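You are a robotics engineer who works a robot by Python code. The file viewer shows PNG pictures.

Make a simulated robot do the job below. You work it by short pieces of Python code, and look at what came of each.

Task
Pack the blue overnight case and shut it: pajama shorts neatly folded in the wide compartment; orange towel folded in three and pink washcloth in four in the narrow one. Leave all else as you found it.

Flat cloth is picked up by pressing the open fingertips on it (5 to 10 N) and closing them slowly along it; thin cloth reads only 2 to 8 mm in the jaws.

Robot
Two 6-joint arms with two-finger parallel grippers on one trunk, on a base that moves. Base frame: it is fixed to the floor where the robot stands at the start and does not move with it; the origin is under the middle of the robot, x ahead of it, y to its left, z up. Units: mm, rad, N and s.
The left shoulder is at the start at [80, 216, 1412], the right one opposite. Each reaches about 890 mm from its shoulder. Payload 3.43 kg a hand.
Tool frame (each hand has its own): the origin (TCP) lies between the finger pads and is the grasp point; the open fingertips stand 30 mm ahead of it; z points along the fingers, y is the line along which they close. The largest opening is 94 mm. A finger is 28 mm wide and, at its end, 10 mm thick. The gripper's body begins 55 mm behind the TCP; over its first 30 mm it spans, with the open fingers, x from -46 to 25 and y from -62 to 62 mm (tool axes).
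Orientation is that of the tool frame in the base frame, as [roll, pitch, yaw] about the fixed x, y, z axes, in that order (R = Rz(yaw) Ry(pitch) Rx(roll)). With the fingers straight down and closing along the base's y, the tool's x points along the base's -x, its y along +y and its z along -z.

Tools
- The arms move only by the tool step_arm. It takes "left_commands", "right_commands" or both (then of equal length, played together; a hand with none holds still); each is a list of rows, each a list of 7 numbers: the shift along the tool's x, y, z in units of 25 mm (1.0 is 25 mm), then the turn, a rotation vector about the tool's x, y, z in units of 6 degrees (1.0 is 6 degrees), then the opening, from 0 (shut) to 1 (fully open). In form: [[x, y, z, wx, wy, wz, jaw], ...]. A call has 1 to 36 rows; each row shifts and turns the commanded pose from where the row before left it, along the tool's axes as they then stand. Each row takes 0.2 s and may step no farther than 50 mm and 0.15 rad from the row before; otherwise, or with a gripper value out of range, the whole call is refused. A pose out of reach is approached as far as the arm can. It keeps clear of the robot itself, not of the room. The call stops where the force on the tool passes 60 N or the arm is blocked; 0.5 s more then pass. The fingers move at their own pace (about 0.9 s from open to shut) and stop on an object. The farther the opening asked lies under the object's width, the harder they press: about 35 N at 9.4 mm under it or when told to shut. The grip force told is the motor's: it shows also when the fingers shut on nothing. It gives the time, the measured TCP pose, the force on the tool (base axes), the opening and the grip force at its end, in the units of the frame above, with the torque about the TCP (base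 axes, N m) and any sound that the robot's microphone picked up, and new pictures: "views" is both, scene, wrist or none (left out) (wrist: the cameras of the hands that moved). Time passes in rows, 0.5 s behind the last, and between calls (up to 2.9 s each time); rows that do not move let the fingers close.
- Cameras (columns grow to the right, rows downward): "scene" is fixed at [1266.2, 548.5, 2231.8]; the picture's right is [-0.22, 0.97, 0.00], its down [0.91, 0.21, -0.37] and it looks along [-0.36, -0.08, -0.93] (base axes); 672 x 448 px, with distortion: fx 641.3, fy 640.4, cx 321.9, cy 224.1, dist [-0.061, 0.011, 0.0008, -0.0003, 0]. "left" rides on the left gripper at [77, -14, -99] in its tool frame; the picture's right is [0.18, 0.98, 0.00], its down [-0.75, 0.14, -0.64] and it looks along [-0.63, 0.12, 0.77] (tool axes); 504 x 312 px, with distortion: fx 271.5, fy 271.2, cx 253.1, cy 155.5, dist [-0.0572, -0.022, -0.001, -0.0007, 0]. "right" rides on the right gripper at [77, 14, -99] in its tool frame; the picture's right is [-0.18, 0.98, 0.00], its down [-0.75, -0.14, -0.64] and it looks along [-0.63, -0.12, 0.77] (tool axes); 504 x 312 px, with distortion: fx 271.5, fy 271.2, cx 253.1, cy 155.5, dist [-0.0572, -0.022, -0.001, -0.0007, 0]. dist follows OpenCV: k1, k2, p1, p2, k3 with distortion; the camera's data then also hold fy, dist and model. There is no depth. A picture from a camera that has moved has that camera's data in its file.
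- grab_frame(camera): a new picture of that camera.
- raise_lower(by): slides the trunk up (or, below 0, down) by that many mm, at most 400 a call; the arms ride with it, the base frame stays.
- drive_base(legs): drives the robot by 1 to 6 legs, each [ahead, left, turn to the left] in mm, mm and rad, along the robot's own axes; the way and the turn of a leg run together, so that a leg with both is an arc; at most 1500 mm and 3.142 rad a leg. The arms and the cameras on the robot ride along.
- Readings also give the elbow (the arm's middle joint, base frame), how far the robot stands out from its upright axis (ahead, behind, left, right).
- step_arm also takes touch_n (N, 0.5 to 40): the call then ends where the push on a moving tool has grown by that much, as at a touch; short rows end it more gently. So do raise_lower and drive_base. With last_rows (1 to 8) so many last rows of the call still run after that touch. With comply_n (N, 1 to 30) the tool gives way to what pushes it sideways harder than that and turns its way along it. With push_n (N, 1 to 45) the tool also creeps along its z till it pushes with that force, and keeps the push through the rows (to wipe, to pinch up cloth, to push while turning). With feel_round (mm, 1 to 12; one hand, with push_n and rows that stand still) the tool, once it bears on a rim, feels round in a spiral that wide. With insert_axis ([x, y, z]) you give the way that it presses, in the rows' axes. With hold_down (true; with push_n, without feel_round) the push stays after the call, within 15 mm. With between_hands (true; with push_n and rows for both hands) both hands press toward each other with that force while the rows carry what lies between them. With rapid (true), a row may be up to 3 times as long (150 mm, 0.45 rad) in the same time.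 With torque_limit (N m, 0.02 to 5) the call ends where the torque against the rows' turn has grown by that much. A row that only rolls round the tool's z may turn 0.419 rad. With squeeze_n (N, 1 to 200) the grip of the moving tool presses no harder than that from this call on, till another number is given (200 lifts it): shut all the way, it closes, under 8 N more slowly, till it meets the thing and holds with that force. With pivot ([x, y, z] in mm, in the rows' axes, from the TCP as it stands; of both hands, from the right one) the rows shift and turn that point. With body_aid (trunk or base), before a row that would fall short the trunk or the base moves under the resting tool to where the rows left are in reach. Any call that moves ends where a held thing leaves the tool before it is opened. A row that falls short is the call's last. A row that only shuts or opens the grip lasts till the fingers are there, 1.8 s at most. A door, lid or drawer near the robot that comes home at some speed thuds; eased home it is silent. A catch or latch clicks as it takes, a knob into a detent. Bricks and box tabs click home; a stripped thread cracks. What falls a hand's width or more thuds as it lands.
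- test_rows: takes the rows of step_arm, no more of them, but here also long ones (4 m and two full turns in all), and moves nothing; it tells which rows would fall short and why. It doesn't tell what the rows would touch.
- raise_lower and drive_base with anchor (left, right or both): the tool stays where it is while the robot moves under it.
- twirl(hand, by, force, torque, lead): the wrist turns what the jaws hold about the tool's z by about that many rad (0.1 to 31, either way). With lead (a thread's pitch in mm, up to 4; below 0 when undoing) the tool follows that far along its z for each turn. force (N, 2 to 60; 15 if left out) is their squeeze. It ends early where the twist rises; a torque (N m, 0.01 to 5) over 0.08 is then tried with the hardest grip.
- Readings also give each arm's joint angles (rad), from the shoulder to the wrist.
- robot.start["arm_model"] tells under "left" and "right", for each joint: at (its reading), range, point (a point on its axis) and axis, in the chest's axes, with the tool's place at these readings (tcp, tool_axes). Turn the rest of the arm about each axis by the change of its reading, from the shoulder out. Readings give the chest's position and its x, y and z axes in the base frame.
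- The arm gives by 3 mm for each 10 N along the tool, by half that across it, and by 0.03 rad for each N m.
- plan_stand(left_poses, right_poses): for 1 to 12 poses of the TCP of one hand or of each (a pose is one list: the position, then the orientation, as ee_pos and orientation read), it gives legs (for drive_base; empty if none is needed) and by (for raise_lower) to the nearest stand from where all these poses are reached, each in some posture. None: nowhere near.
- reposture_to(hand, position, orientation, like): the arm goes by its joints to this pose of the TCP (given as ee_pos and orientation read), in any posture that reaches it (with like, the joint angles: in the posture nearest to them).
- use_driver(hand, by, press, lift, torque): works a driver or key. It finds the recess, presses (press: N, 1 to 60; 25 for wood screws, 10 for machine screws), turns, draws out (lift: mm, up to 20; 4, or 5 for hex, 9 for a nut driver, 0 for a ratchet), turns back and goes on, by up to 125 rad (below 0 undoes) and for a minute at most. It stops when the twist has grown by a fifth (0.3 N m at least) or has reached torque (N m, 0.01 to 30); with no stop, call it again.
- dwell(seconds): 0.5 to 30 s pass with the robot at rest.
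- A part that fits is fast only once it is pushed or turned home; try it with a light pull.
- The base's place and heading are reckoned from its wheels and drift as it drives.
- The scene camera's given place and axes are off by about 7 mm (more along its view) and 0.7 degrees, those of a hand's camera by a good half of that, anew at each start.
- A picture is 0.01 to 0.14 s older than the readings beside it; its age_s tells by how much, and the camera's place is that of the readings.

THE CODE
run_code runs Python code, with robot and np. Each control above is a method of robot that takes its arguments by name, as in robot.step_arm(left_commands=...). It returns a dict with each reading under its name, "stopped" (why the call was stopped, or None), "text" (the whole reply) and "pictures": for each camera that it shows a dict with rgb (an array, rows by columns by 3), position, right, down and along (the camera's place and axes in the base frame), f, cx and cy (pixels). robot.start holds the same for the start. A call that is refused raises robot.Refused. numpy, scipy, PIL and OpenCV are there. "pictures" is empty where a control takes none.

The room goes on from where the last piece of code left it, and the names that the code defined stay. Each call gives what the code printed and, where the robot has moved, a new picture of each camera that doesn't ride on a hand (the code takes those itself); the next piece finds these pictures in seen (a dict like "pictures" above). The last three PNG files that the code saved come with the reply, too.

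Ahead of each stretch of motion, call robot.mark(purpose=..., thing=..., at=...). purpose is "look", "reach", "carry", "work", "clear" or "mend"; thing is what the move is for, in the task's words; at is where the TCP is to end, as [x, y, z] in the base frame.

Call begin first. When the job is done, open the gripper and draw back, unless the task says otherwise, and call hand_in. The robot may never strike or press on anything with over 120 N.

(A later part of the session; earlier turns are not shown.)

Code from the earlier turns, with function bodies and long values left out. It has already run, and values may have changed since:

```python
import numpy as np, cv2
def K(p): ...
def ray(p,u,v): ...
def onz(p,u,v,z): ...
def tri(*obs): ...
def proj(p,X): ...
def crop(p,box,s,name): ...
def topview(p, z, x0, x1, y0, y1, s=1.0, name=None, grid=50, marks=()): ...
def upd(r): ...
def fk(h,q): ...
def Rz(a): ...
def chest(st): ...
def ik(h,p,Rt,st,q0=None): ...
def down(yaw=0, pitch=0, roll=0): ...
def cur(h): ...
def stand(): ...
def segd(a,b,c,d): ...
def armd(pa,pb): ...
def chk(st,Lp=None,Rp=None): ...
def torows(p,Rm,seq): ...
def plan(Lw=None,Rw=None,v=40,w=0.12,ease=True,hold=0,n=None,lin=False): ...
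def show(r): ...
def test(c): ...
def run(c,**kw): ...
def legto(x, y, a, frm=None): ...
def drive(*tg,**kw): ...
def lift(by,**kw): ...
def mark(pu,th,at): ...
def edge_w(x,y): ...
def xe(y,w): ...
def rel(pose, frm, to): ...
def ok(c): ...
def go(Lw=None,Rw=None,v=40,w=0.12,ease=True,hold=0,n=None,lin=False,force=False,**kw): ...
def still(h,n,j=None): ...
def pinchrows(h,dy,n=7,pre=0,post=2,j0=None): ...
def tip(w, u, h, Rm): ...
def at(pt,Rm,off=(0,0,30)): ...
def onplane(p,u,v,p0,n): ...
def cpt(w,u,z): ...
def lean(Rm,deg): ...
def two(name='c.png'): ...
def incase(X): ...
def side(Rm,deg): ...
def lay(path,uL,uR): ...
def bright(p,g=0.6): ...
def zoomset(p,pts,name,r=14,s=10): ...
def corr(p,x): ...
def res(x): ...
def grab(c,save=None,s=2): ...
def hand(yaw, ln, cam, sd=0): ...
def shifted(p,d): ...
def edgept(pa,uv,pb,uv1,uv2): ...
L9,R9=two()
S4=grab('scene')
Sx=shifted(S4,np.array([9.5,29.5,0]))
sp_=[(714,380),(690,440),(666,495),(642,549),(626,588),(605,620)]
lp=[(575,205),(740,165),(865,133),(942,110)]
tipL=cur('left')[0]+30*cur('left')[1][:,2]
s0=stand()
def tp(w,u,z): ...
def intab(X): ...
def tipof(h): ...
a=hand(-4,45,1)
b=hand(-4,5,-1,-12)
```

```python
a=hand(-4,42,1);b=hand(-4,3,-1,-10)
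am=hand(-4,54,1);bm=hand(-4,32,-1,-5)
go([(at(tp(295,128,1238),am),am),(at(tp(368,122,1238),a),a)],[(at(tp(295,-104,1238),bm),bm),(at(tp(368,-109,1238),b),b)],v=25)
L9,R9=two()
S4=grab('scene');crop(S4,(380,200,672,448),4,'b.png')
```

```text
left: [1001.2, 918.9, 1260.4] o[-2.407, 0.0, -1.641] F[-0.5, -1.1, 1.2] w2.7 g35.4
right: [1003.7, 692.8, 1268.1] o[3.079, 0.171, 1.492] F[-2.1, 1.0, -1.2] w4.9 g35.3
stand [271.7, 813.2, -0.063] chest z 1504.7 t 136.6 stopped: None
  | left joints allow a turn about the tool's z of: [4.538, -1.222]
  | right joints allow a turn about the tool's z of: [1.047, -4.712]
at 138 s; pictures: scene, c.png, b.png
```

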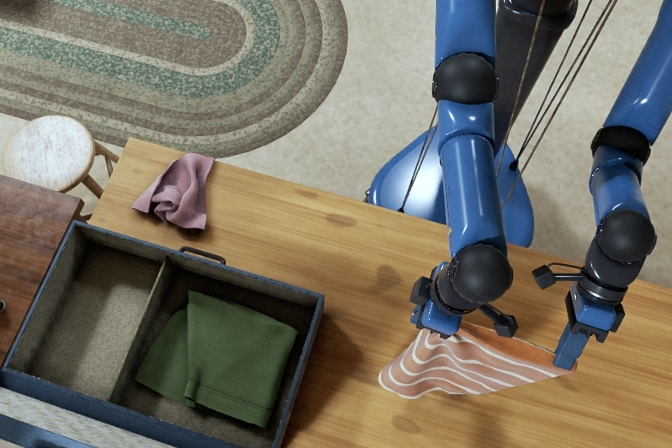

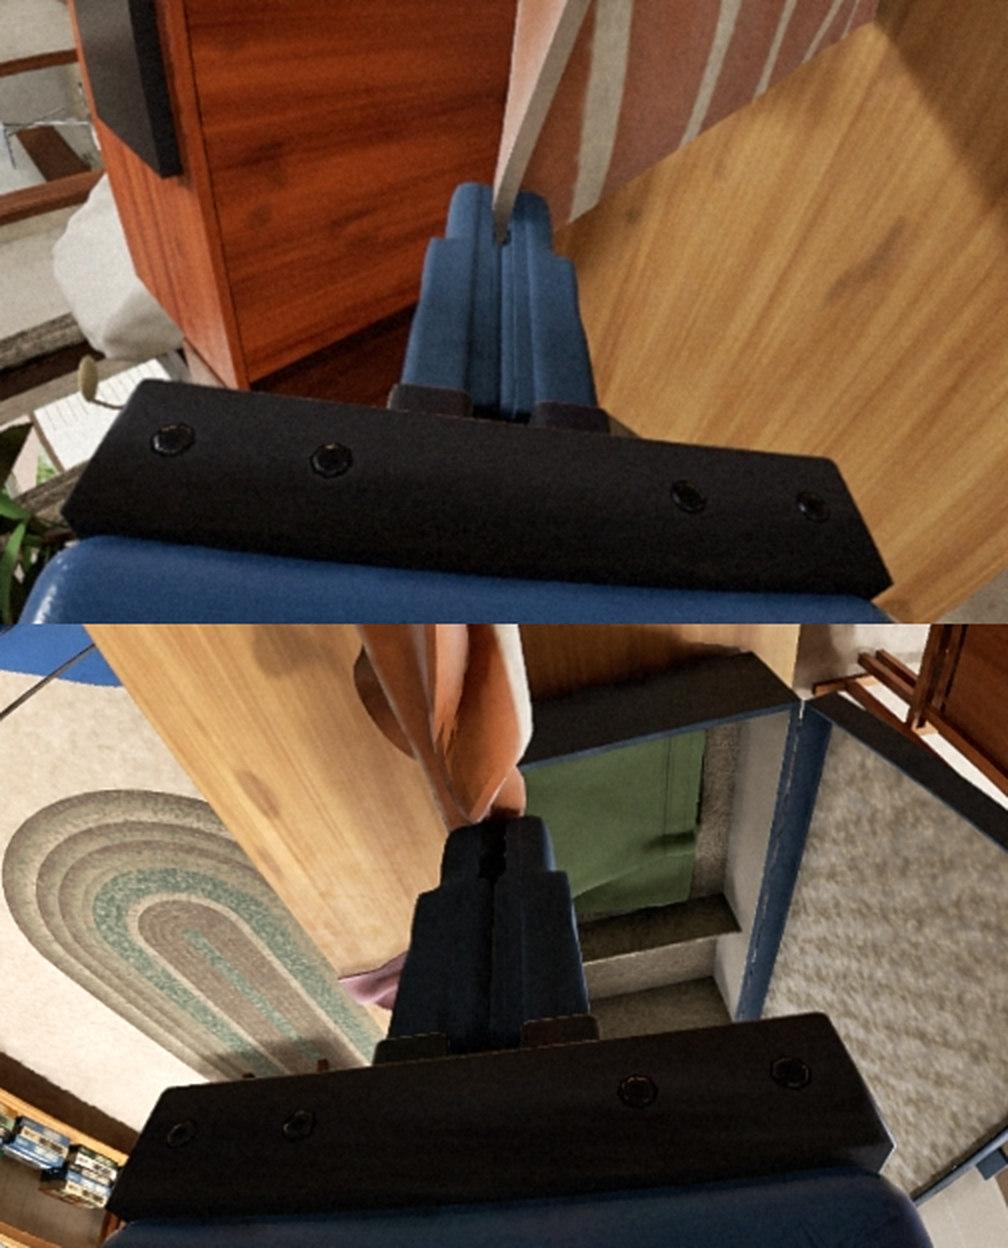

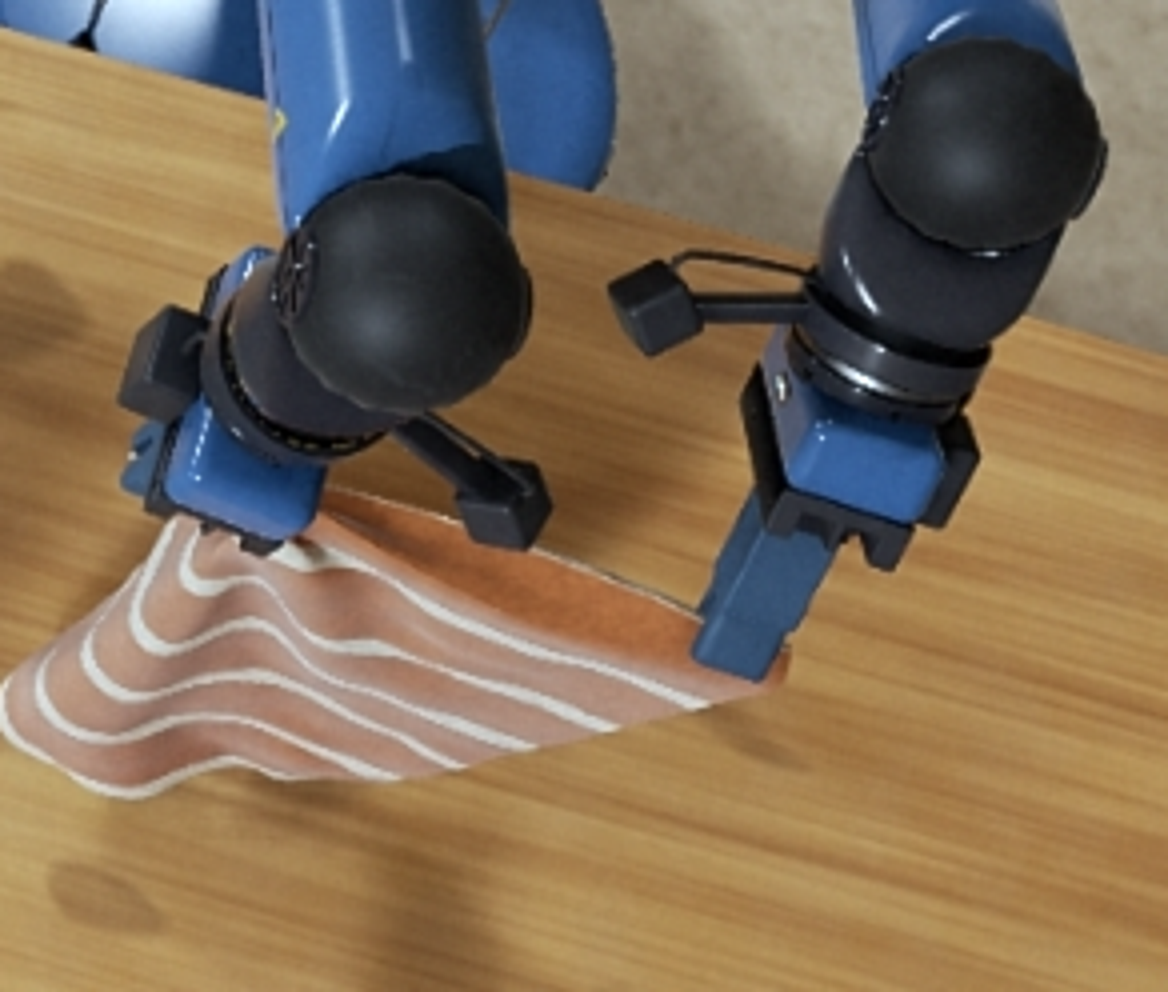

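```python
def pair(path,uL,uR,sdR=0):
    Lw=[];Rw=[]
    for w,z,lL,lR in path:
        a=hand(-4,lL,1);b=hand(-4,lR,-1,sdR)
        Lw.append((at(tp(w,uL,z),a),a));Rw.append((at(tp(w,uR,z),b),b))
    return Lw,Rw
mark('work','orange towel',tp(60,-110,820))
Lw,Rw=pair([(460,1240,50,32),(535,1222,55,50),(470,1160,52,42),(370,1068,48,28),(270,975,45,18)],121,-111,-4)
go(Lw,Rw,v=28)
L9,R9=two()
S4=grab('scene');crop(S4,(380,200,672,448),4,'b.png')
```

```text
left: [902.4, 922.8, 996.3] o[-2.356, -0.005, -1.641] F[0.8, -1.6, 2.2] w2.7 g35.0
right: [895.7, 692.6, 1004.7] o[2.827, 0.07, 1.477] F[-1.2, 2.6, -0.8] w3.2 g34.8
stand [271.8, 813.2, -0.063] chest z 1504.7 t 142.7 stopped: None
  | left joints allow a turn about the tool's z of: [4.712, -1.222]
  | right joints allow a turn about the tool's z of: [1.047, -4.887]
at 144 s; pictures: scene, c.png, b.png
```

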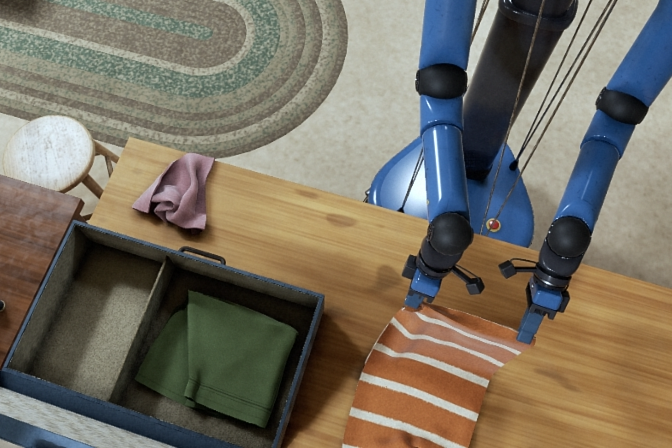

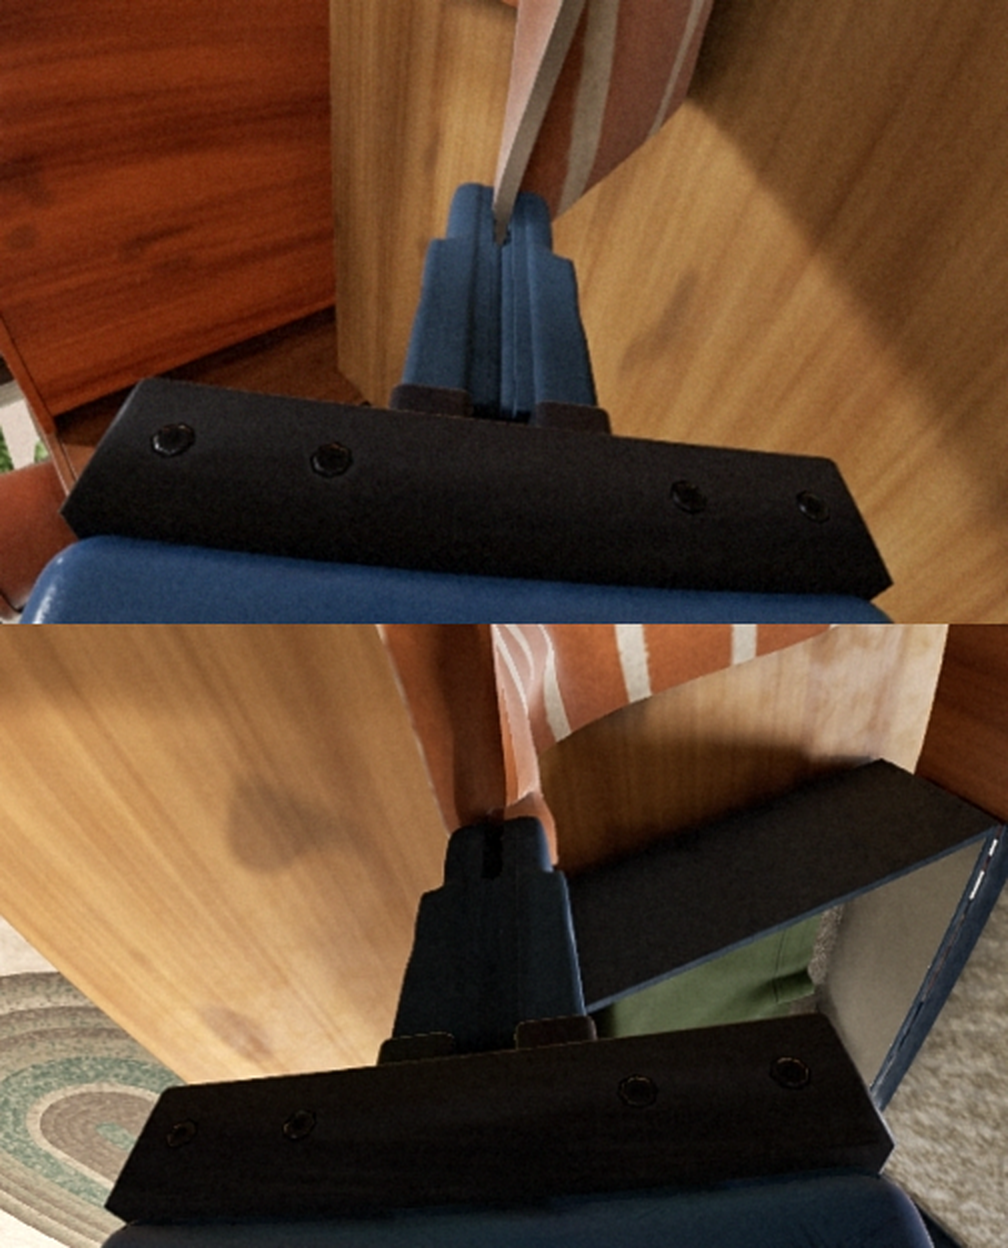

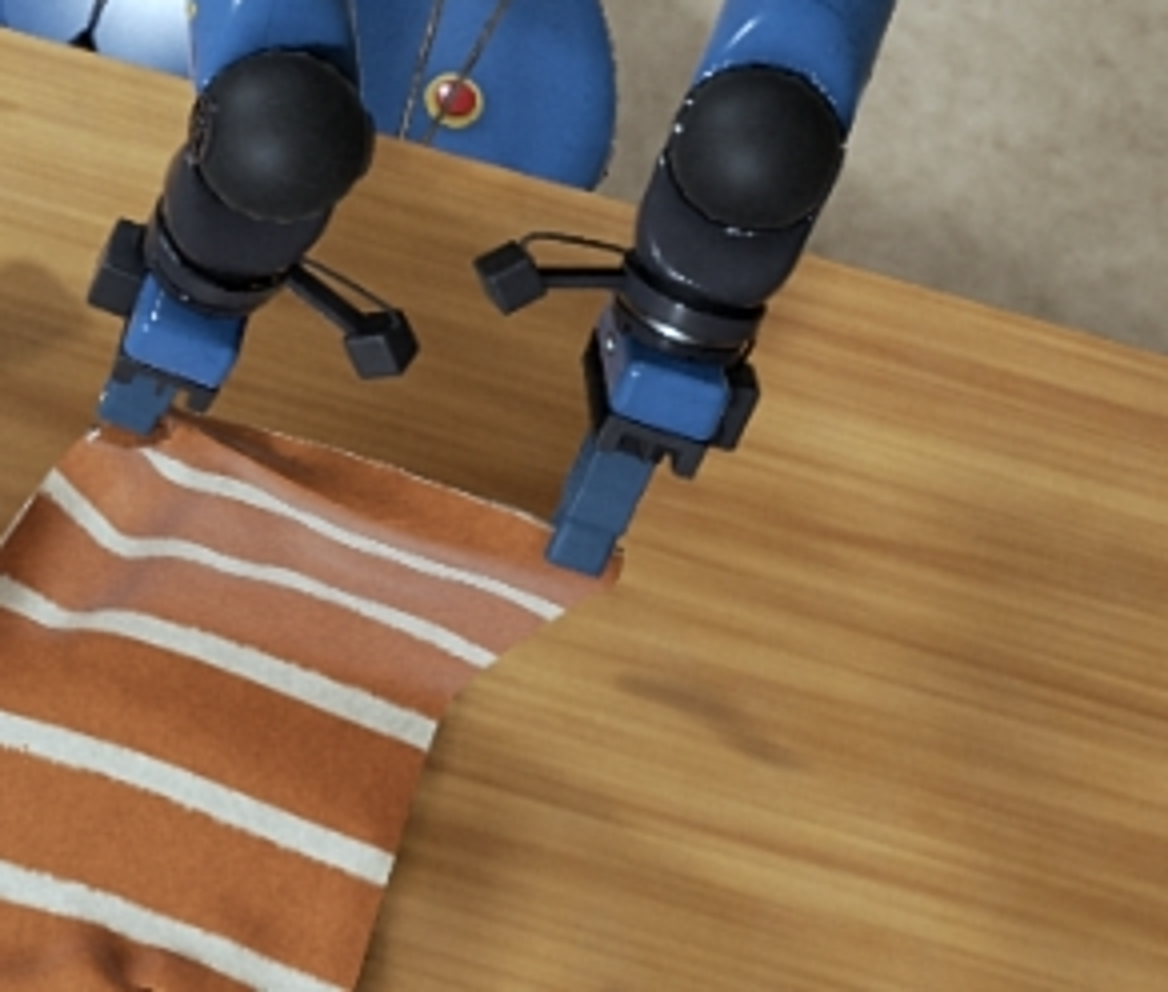

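```python
# scene offset from the left fingertip and the case corner
print('case corner',onz(R9,441,68,780))
for d in ([9.5,29.5,0],):
    print(proj(shifted(S4,np.array(d)),tipof('left')+cur('left')[1]@np.array([0,-11,0])),(580/4+380,570/4+200),proj(shifted(S4,np.array(d)),tipof('right')+cur('right')[1]@np.array([0,11,0])),(128/4+380,428/4+200))
Sx=shifted(S4,np.array([9.5,29.5,0]))
topview(Sx,784,800,1300,520,1020,2,'a.png',50)
topview(R9,784,800,1300,450,800,2,'b.png',50)
```

```text
case corner [1275.359  494.195  780.   ]
[[530.154 336.802]] (525.0, 342.5) [[416.122 304.253]] (412.0, 307.0)
at 144 s; pictures: a.png, b.png
```

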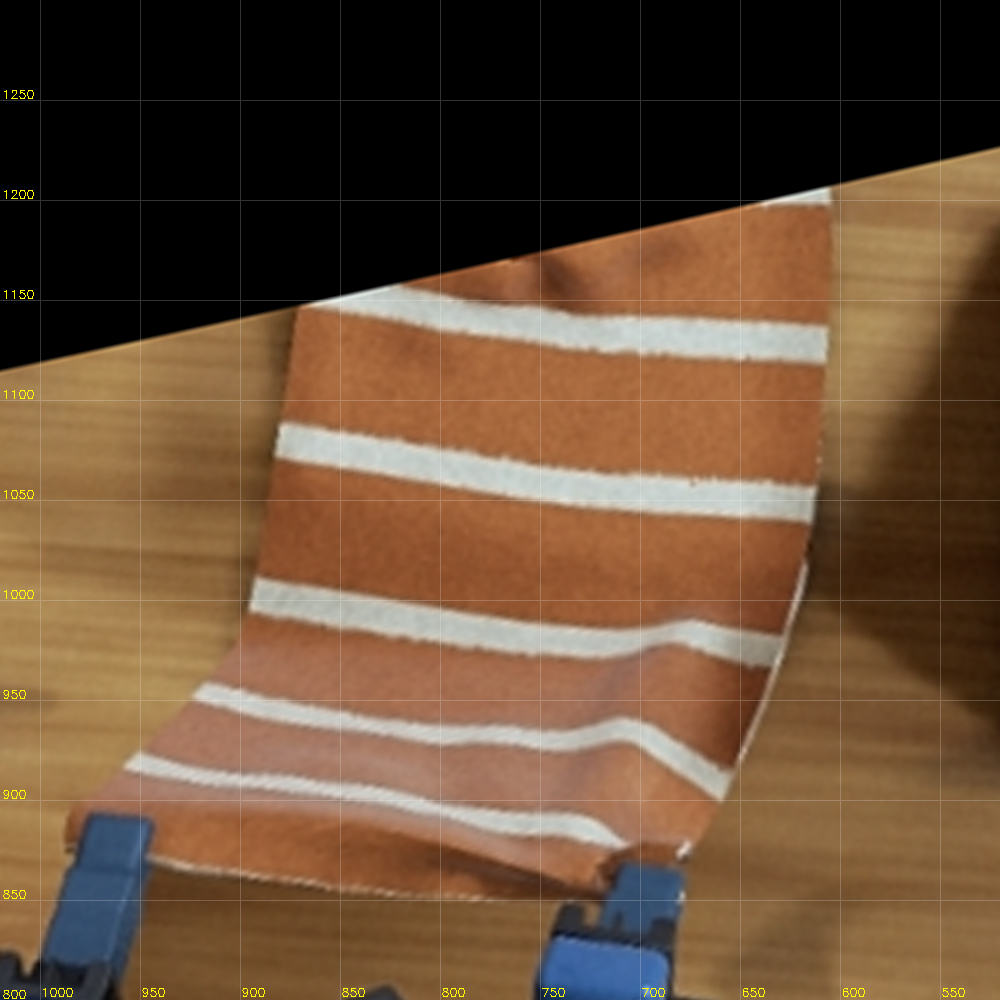

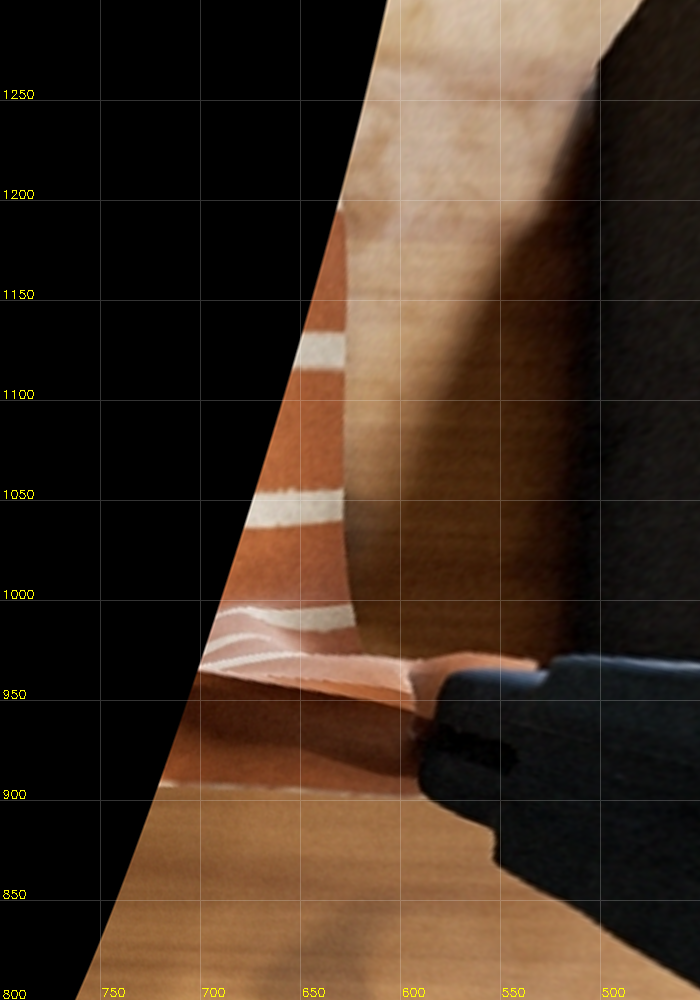

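```python
Lw,Rw=pair([(170,895,38,12),(75,868,28,6)],99,-132,-2)
go(Lw,Rw,v=24)
L9,R9=two()
S4=grab('scene');Sx=shifted(S4,np.array([9.5,45,0]))
topview(Sx,784,650,1250,520,1020,1.8,'a.png',50)
topview(R9,784,650,1250,450,800,1.8,'b.png',50)
```

```text
left: [712.7, 915.0, 894.9] o[-2.653, -0.002, -1.642] F[-0.8, -2.5, 1.7] w2.7 g34.9
right: [707.5, 683.8, 899.0] o[3.039, 0.03, 1.496] F[-0.9, 2.5, -1.5] w3.2 g35.4
stand [271.8, 813.2, -0.063] chest z 1504.7 t 146.4 stopped: None
  | left joints allow a turn about the tool's z of: [4.887, -1.047]
  | right joints allow a turn about the tool's z of: [1.047, -4.887]
at 147 s; pictures: scene, c.png, a.png, b.png
```

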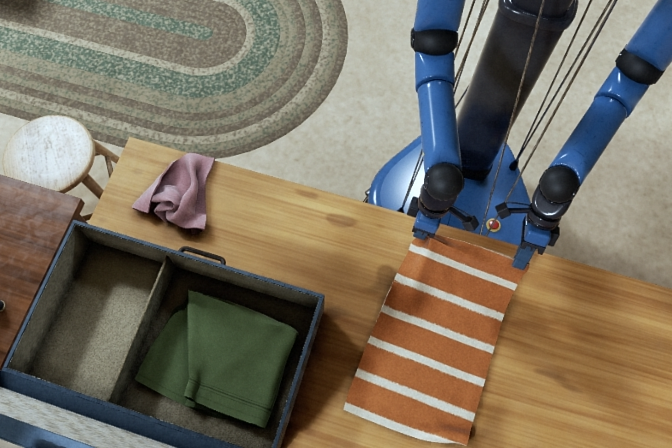

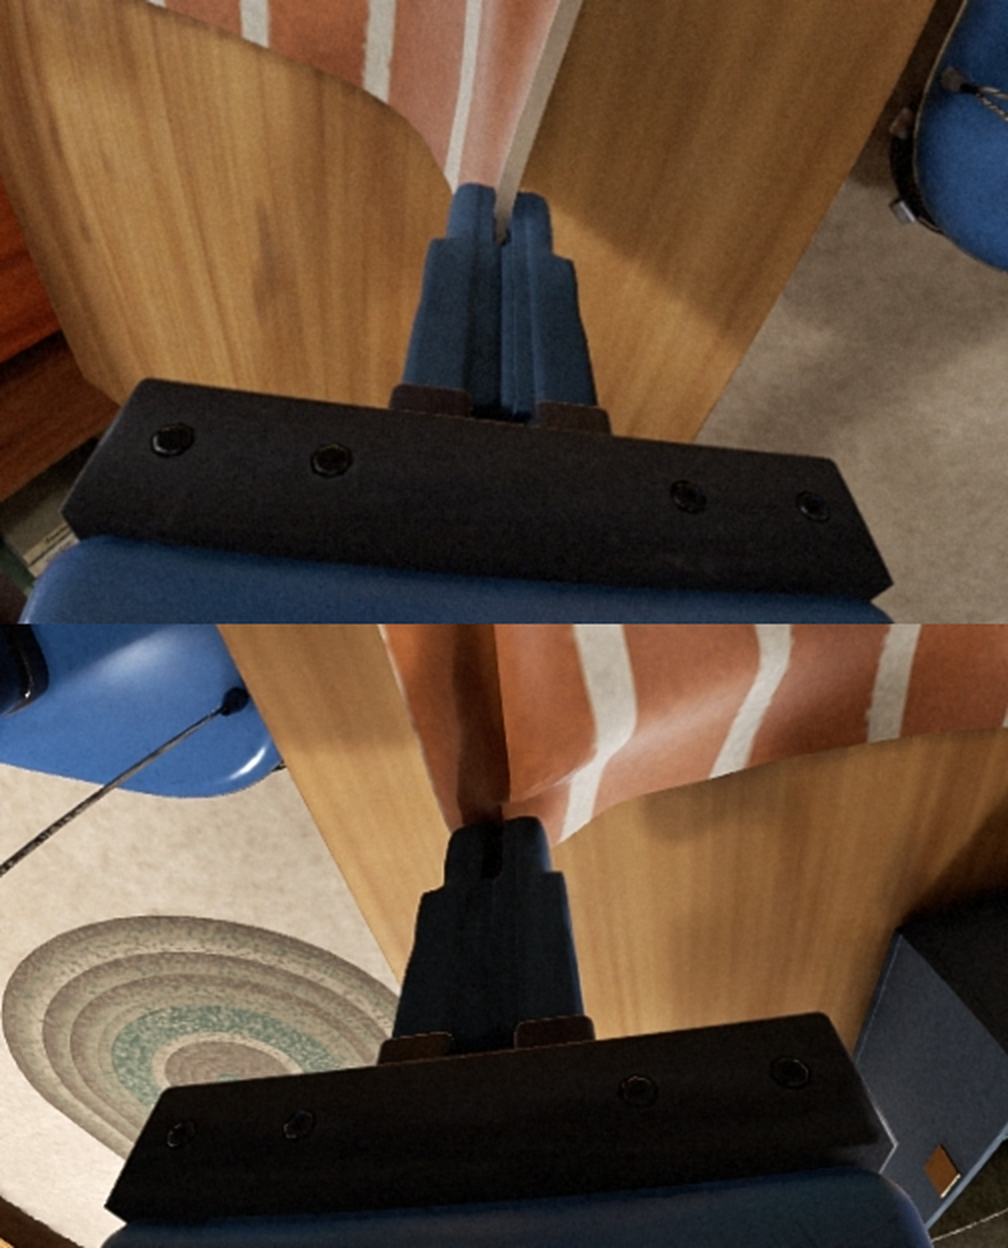

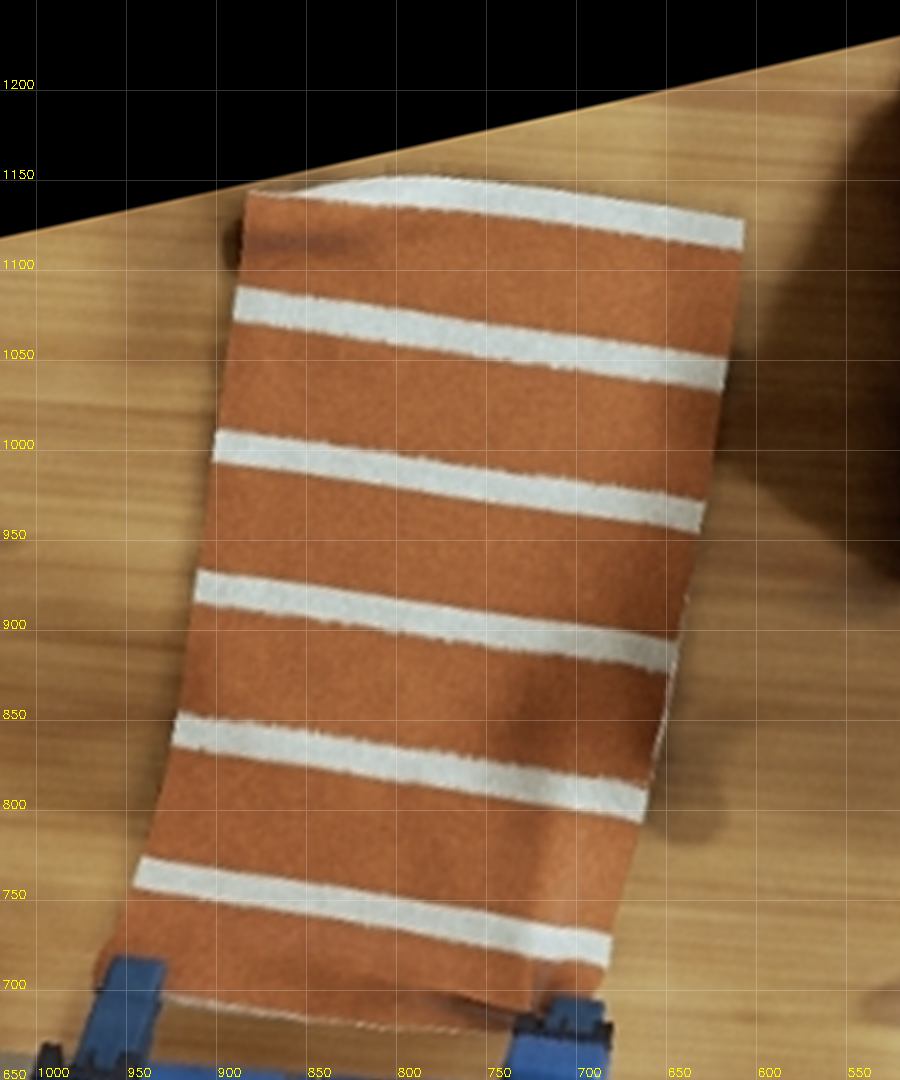

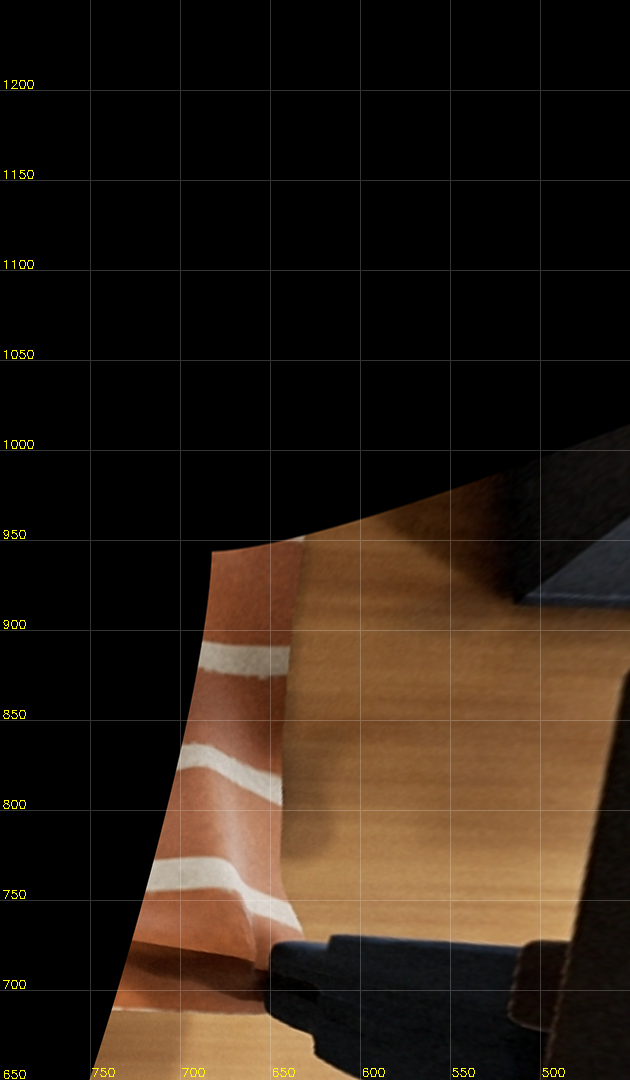

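```python
print('left cam stripes',[onz(L9,u/2,v/2,784).round() for u,v in((377,99),(256,45),(156,4))])
et=np.array([np.cos(np.radians(-8.3)),np.sin(np.radians(-8.3)),0]);ut=np.array([-et[1],et[0],0])
s0=stand()
mark('work','orange towel',[940,658,822])
tg=np.array([s0[0],s0[1],0])+et*160
drive((tg[0],tg[1],-4))
s1=stand();s1[3]=1350;chk(s1,cur('left'),cur('right'))
a=hand(-8,-25,1);b=hand(-8,-25,-1);chk(s1,(at([977,884,796],a),a),(at([926,658,796],b),b))
S4=grab('scene');Sx=shifted(S4,np.array([9.5,45,0]))
topview(Sx,784,650,1250,520,1020,1.8,'a.png',50)
```

```text
left cam stripes [array([833., 922., 784.]), array([909., 912., 784.]), array([988., 903., 784.])]
left: [870.2, 888.4, 895.4] o[-2.651, -0.002, -1.646] F[0.8, -2.3, 1.8] w2.7 g34.9
right: [863.9, 657.2, 899.7] o[3.039, 0.03, 1.492] F[-1.7, 3.6, -1.3] w3.2 g35.0
stand [432.2, 785.2, -0.065] chest z 1504.7 t 148.8 stopped: None
   left err 0.0 [-0.32 -0.21  0.    2.18 -0.14 -1.5   1.85] elbow [ 489. 1010.  986.]
   right err 0.0 [-0.35  0.07  0.    1.99 -0.07 -1.97  1.9 ] elbow [557. 582. 989.]
   gap 231
   left err 0.0 [-0.16  0.67  0.    0.78  0.04 -1.88  1.66] elbow [ 773.  939. 1086.]
   right err 0.0 [-0.21  0.53  0.    1.01  0.13 -1.96  1.88] elbow [ 712.  597. 1055.]
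   gap 232
at 149 s; pictures: scene, a.png
```

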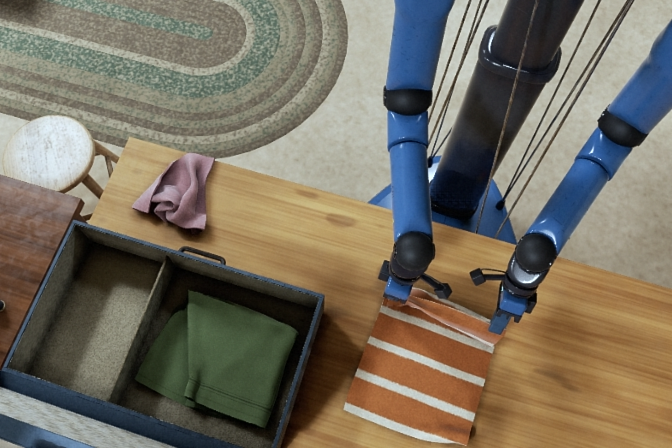

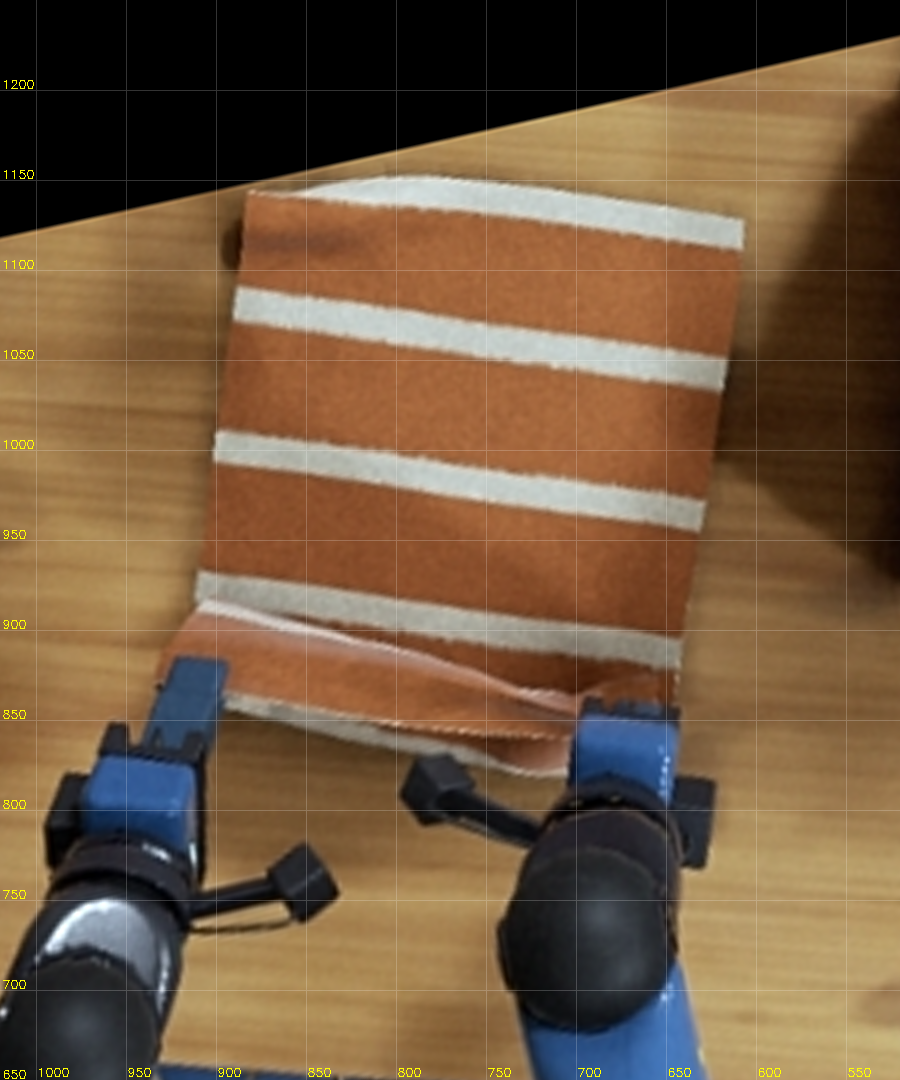

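```python
lift(-152,anchor='both')
a=hand(-7,-24,1);b=hand(-7,-22,-1);am=hand(-6,0,1);bm=hand(-6,-6,-1)
go([(at([925,885,846],am),am),(at([962,882.5,799],a),a)],[(at([895,655,842],bm),bm),(at([924,653.5,799],b),b)],v=16,w=.08)
L9,R9=two()
S4=grab('scene');Sx=shifted(S4,np.array([0,45,0]))
topview(Sx,784,650,1250,520,1020,1.8,'a.png',50)
```

```text
left: [871.4, 887.8, 895.4] o[-2.653, 0.0, -1.646] F[-0.1, -1.0, 0.4] w2.7 g34.9
right: [865.1, 657.6, 899.9] o[3.037, 0.03, 1.492] F[-1.5, 3.1, -1.5] w3.2 g35.0
stand [432.4, 785.2, -0.065] chest z 1355.7 t 151.9 stopped: None
left: [974.6, 881.2, 826.0] o[2.719, -0.005, -1.691] F[0.5, -0.8, 0.9] w2.7 g34.9
right: [935.4, 651.7, 826.4] o[-2.758, 0.0, 1.447] F[-0.3, 3.3, 0.1] w3.0 g35.1
stand [432.3, 785.2, -0.065] chest z 1355.7 t 155.0 stopped: None
  | left joints allow a turn about the tool's z of: [4.538, -1.222]
  | right joints allow a turn about the tool's z of: [1.047, -4.712]
at 155 s; pictures: scene, c.png, a.png
```

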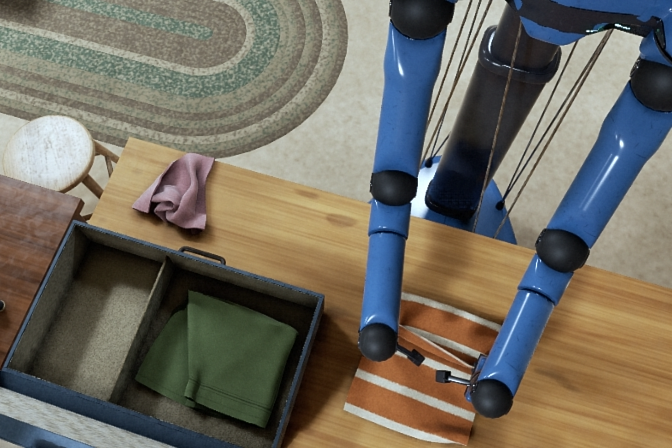

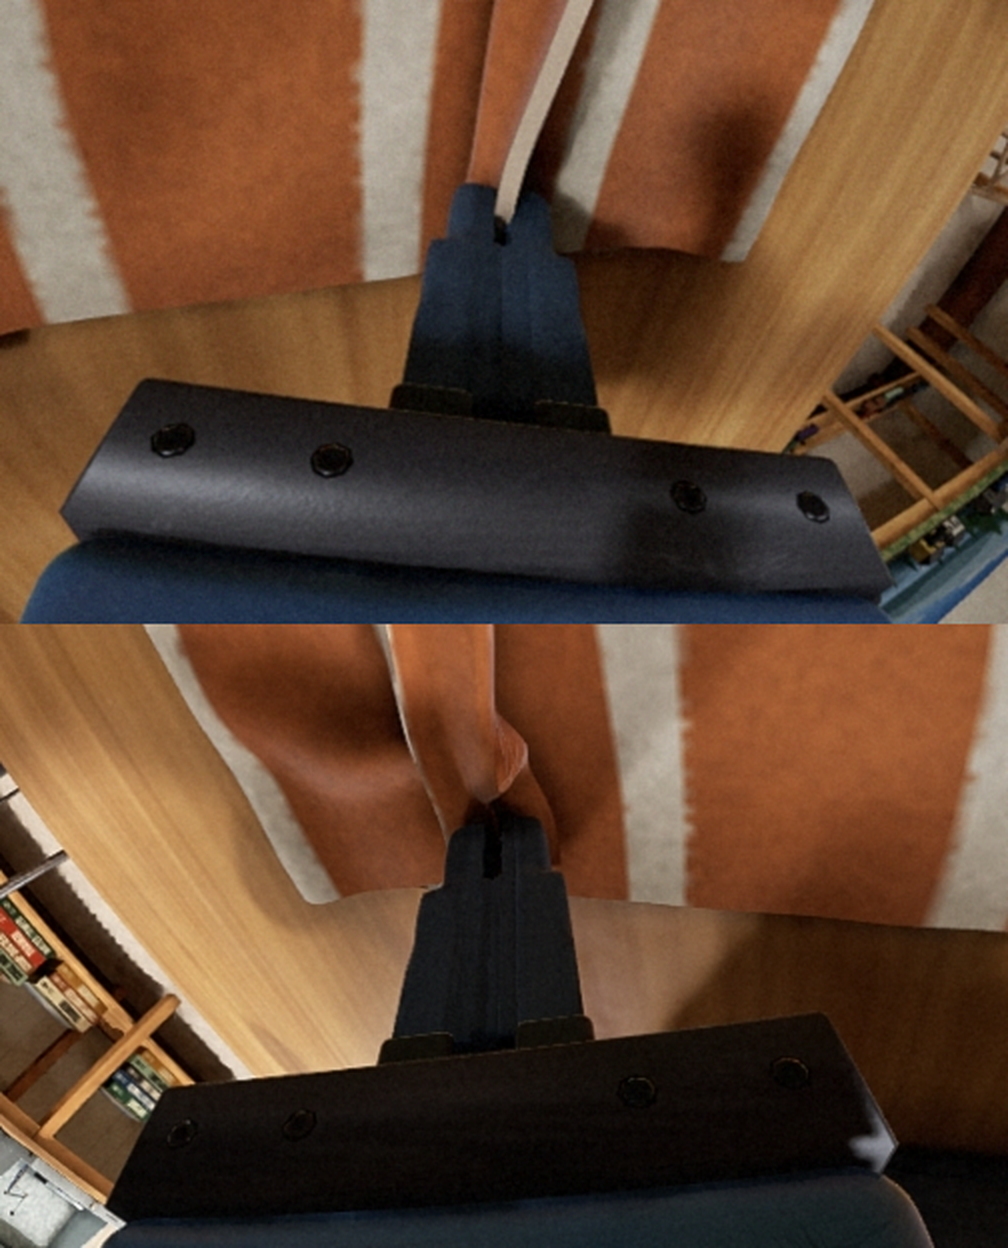

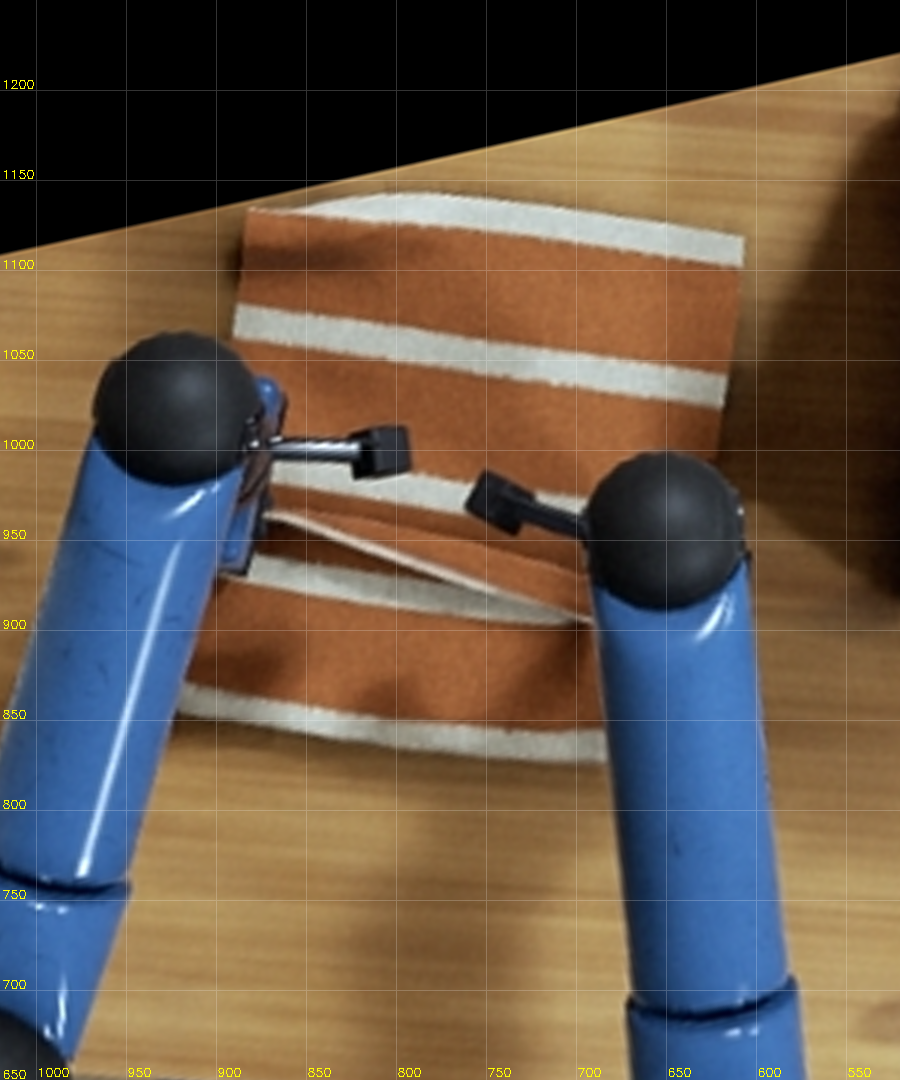

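```python
mark('clear','orange towel',[935,654,835])
a=hand(-7,-8,1);b=hand(-7,-6,-1)
go([(at([964,882.5,802],a),a,.6)],[(at([924,653.5,802],b),b,.6)],n=5,ease=False,hold=1)
L9,R9=two()
```

```text
left: [967.5, 882.3, 832.1] o[3.005, 0.002, -1.697] F[1.3, 1.7, 0.9] w56.6 g0.1
right: [926.6, 652.5, 832.1] o[-3.035, -0.003, 1.447] F[-0.7, -0.3, -1.8] w56.6 g0.0
stand [432.4, 785.2, -0.065] chest z 1355.7 t 156.4 stopped: None
  | left joints allow a turn about the tool's z of: [4.712, -1.222]
  | right joints allow a turn about the tool's z of: [1.047, -4.887]
at 157 s; pictures: scene, c.png
```

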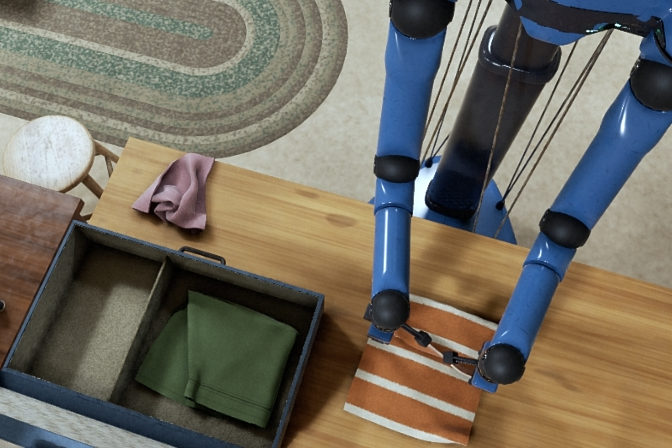

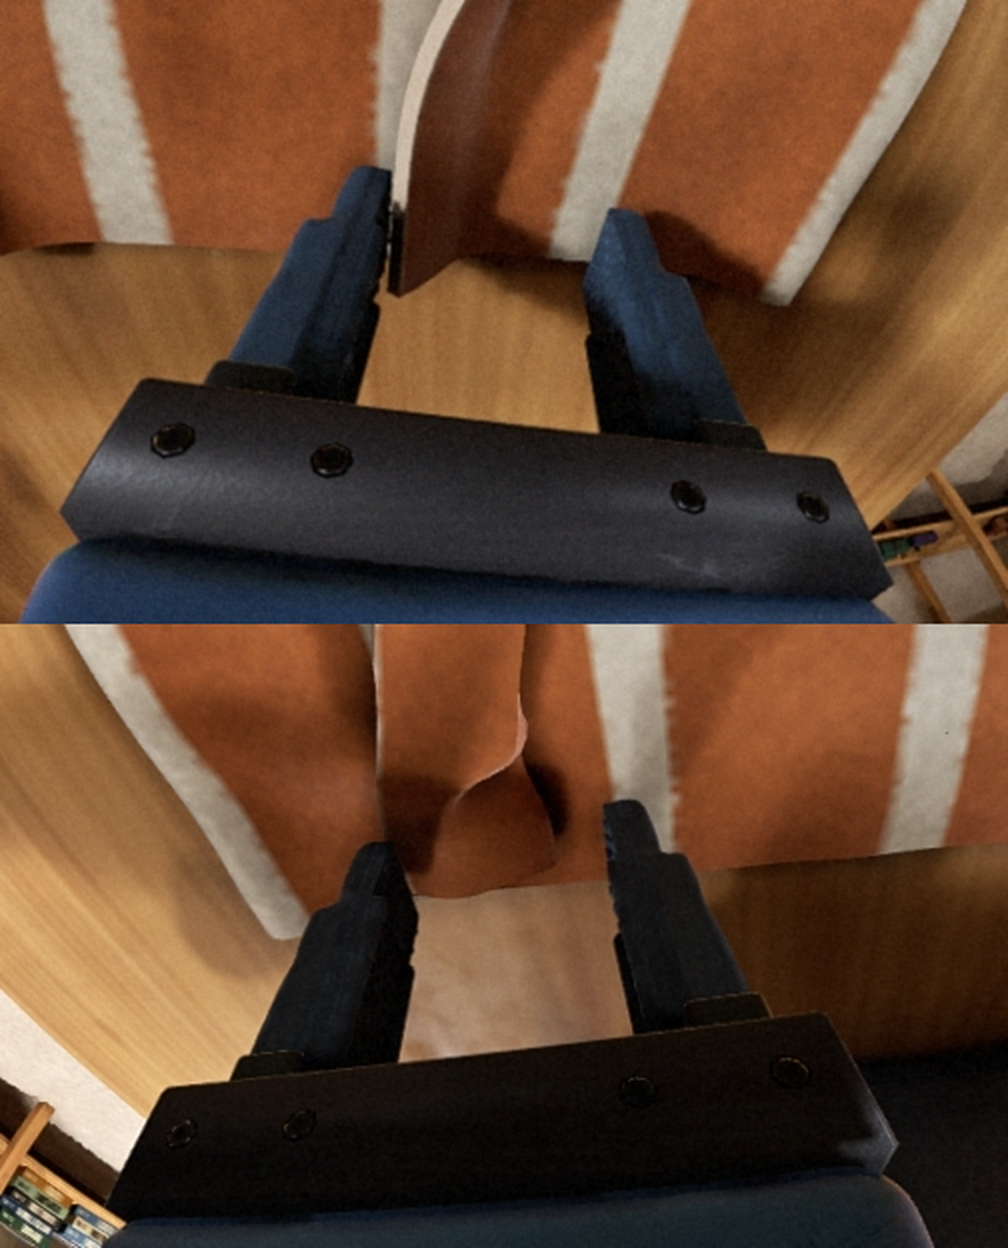

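```python
mark('mend','orange towel',[1020,652,830])
b=hand(-7,14,-1);off=(0,-35,30);a=hand(-7,0,1)
go([(at([985,880,822],a),a,.6),(at([1010,877,845],a),a,.6)],[(at([872,668,803],hand(-7,6,-1),off),hand(-7,6,-1),.6),(at([872,668,792],b,off),b,.6)],v=14,w=.09)
R9=grab('right','a.png')
go(None,[(at([905,664,790],b,off),b,.6),(at([985,654,789],b,off),b,.6)],v=12,lin=True)
L9,R9=two()
S4=grab('scene');Sx=shifted(S4,np.array([0,45,0]))
topview(Sx,784,650,1250,520,1020,1.8,'b.png',50)
```

```text
left: [1009.8, 876.8, 875.2] o[3.138, -0.002, -1.695] F[2.0, 1.8, 1.8] w56.6 g0.0
right: [898.6, 665.1, 829.0] o[2.897, 0.0, 1.449] F[-1.0, -0.8, 1.3] w56.6 g0.0
stand [432.4, 785.2, -0.065] chest z 1355.7 t 158.8 stopped: None
  | left joints allow a turn about the tool's z of: [4.712, -1.222]
  | right joints allow a turn about the tool's z of: [1.047, -4.887]
left: [1009.8, 876.8, 875.1] o[3.138, -0.002, -1.695] F[2.1, 1.8, 1.8] w56.6 g0.0
right: [1011.2, 651.7, 827.0] o[2.899, 0.0, 1.449] F[-3.7, 1.7, -0.5] w56.6 g0.2
stand [432.4, 785.2, -0.065] chest z 1355.7 t 161.7 stopped: None
  | right joints allow a turn about the tool's z of: [1.047, -4.887]
at 162 s; pictures: scene, a.png, c.png, b.png
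```

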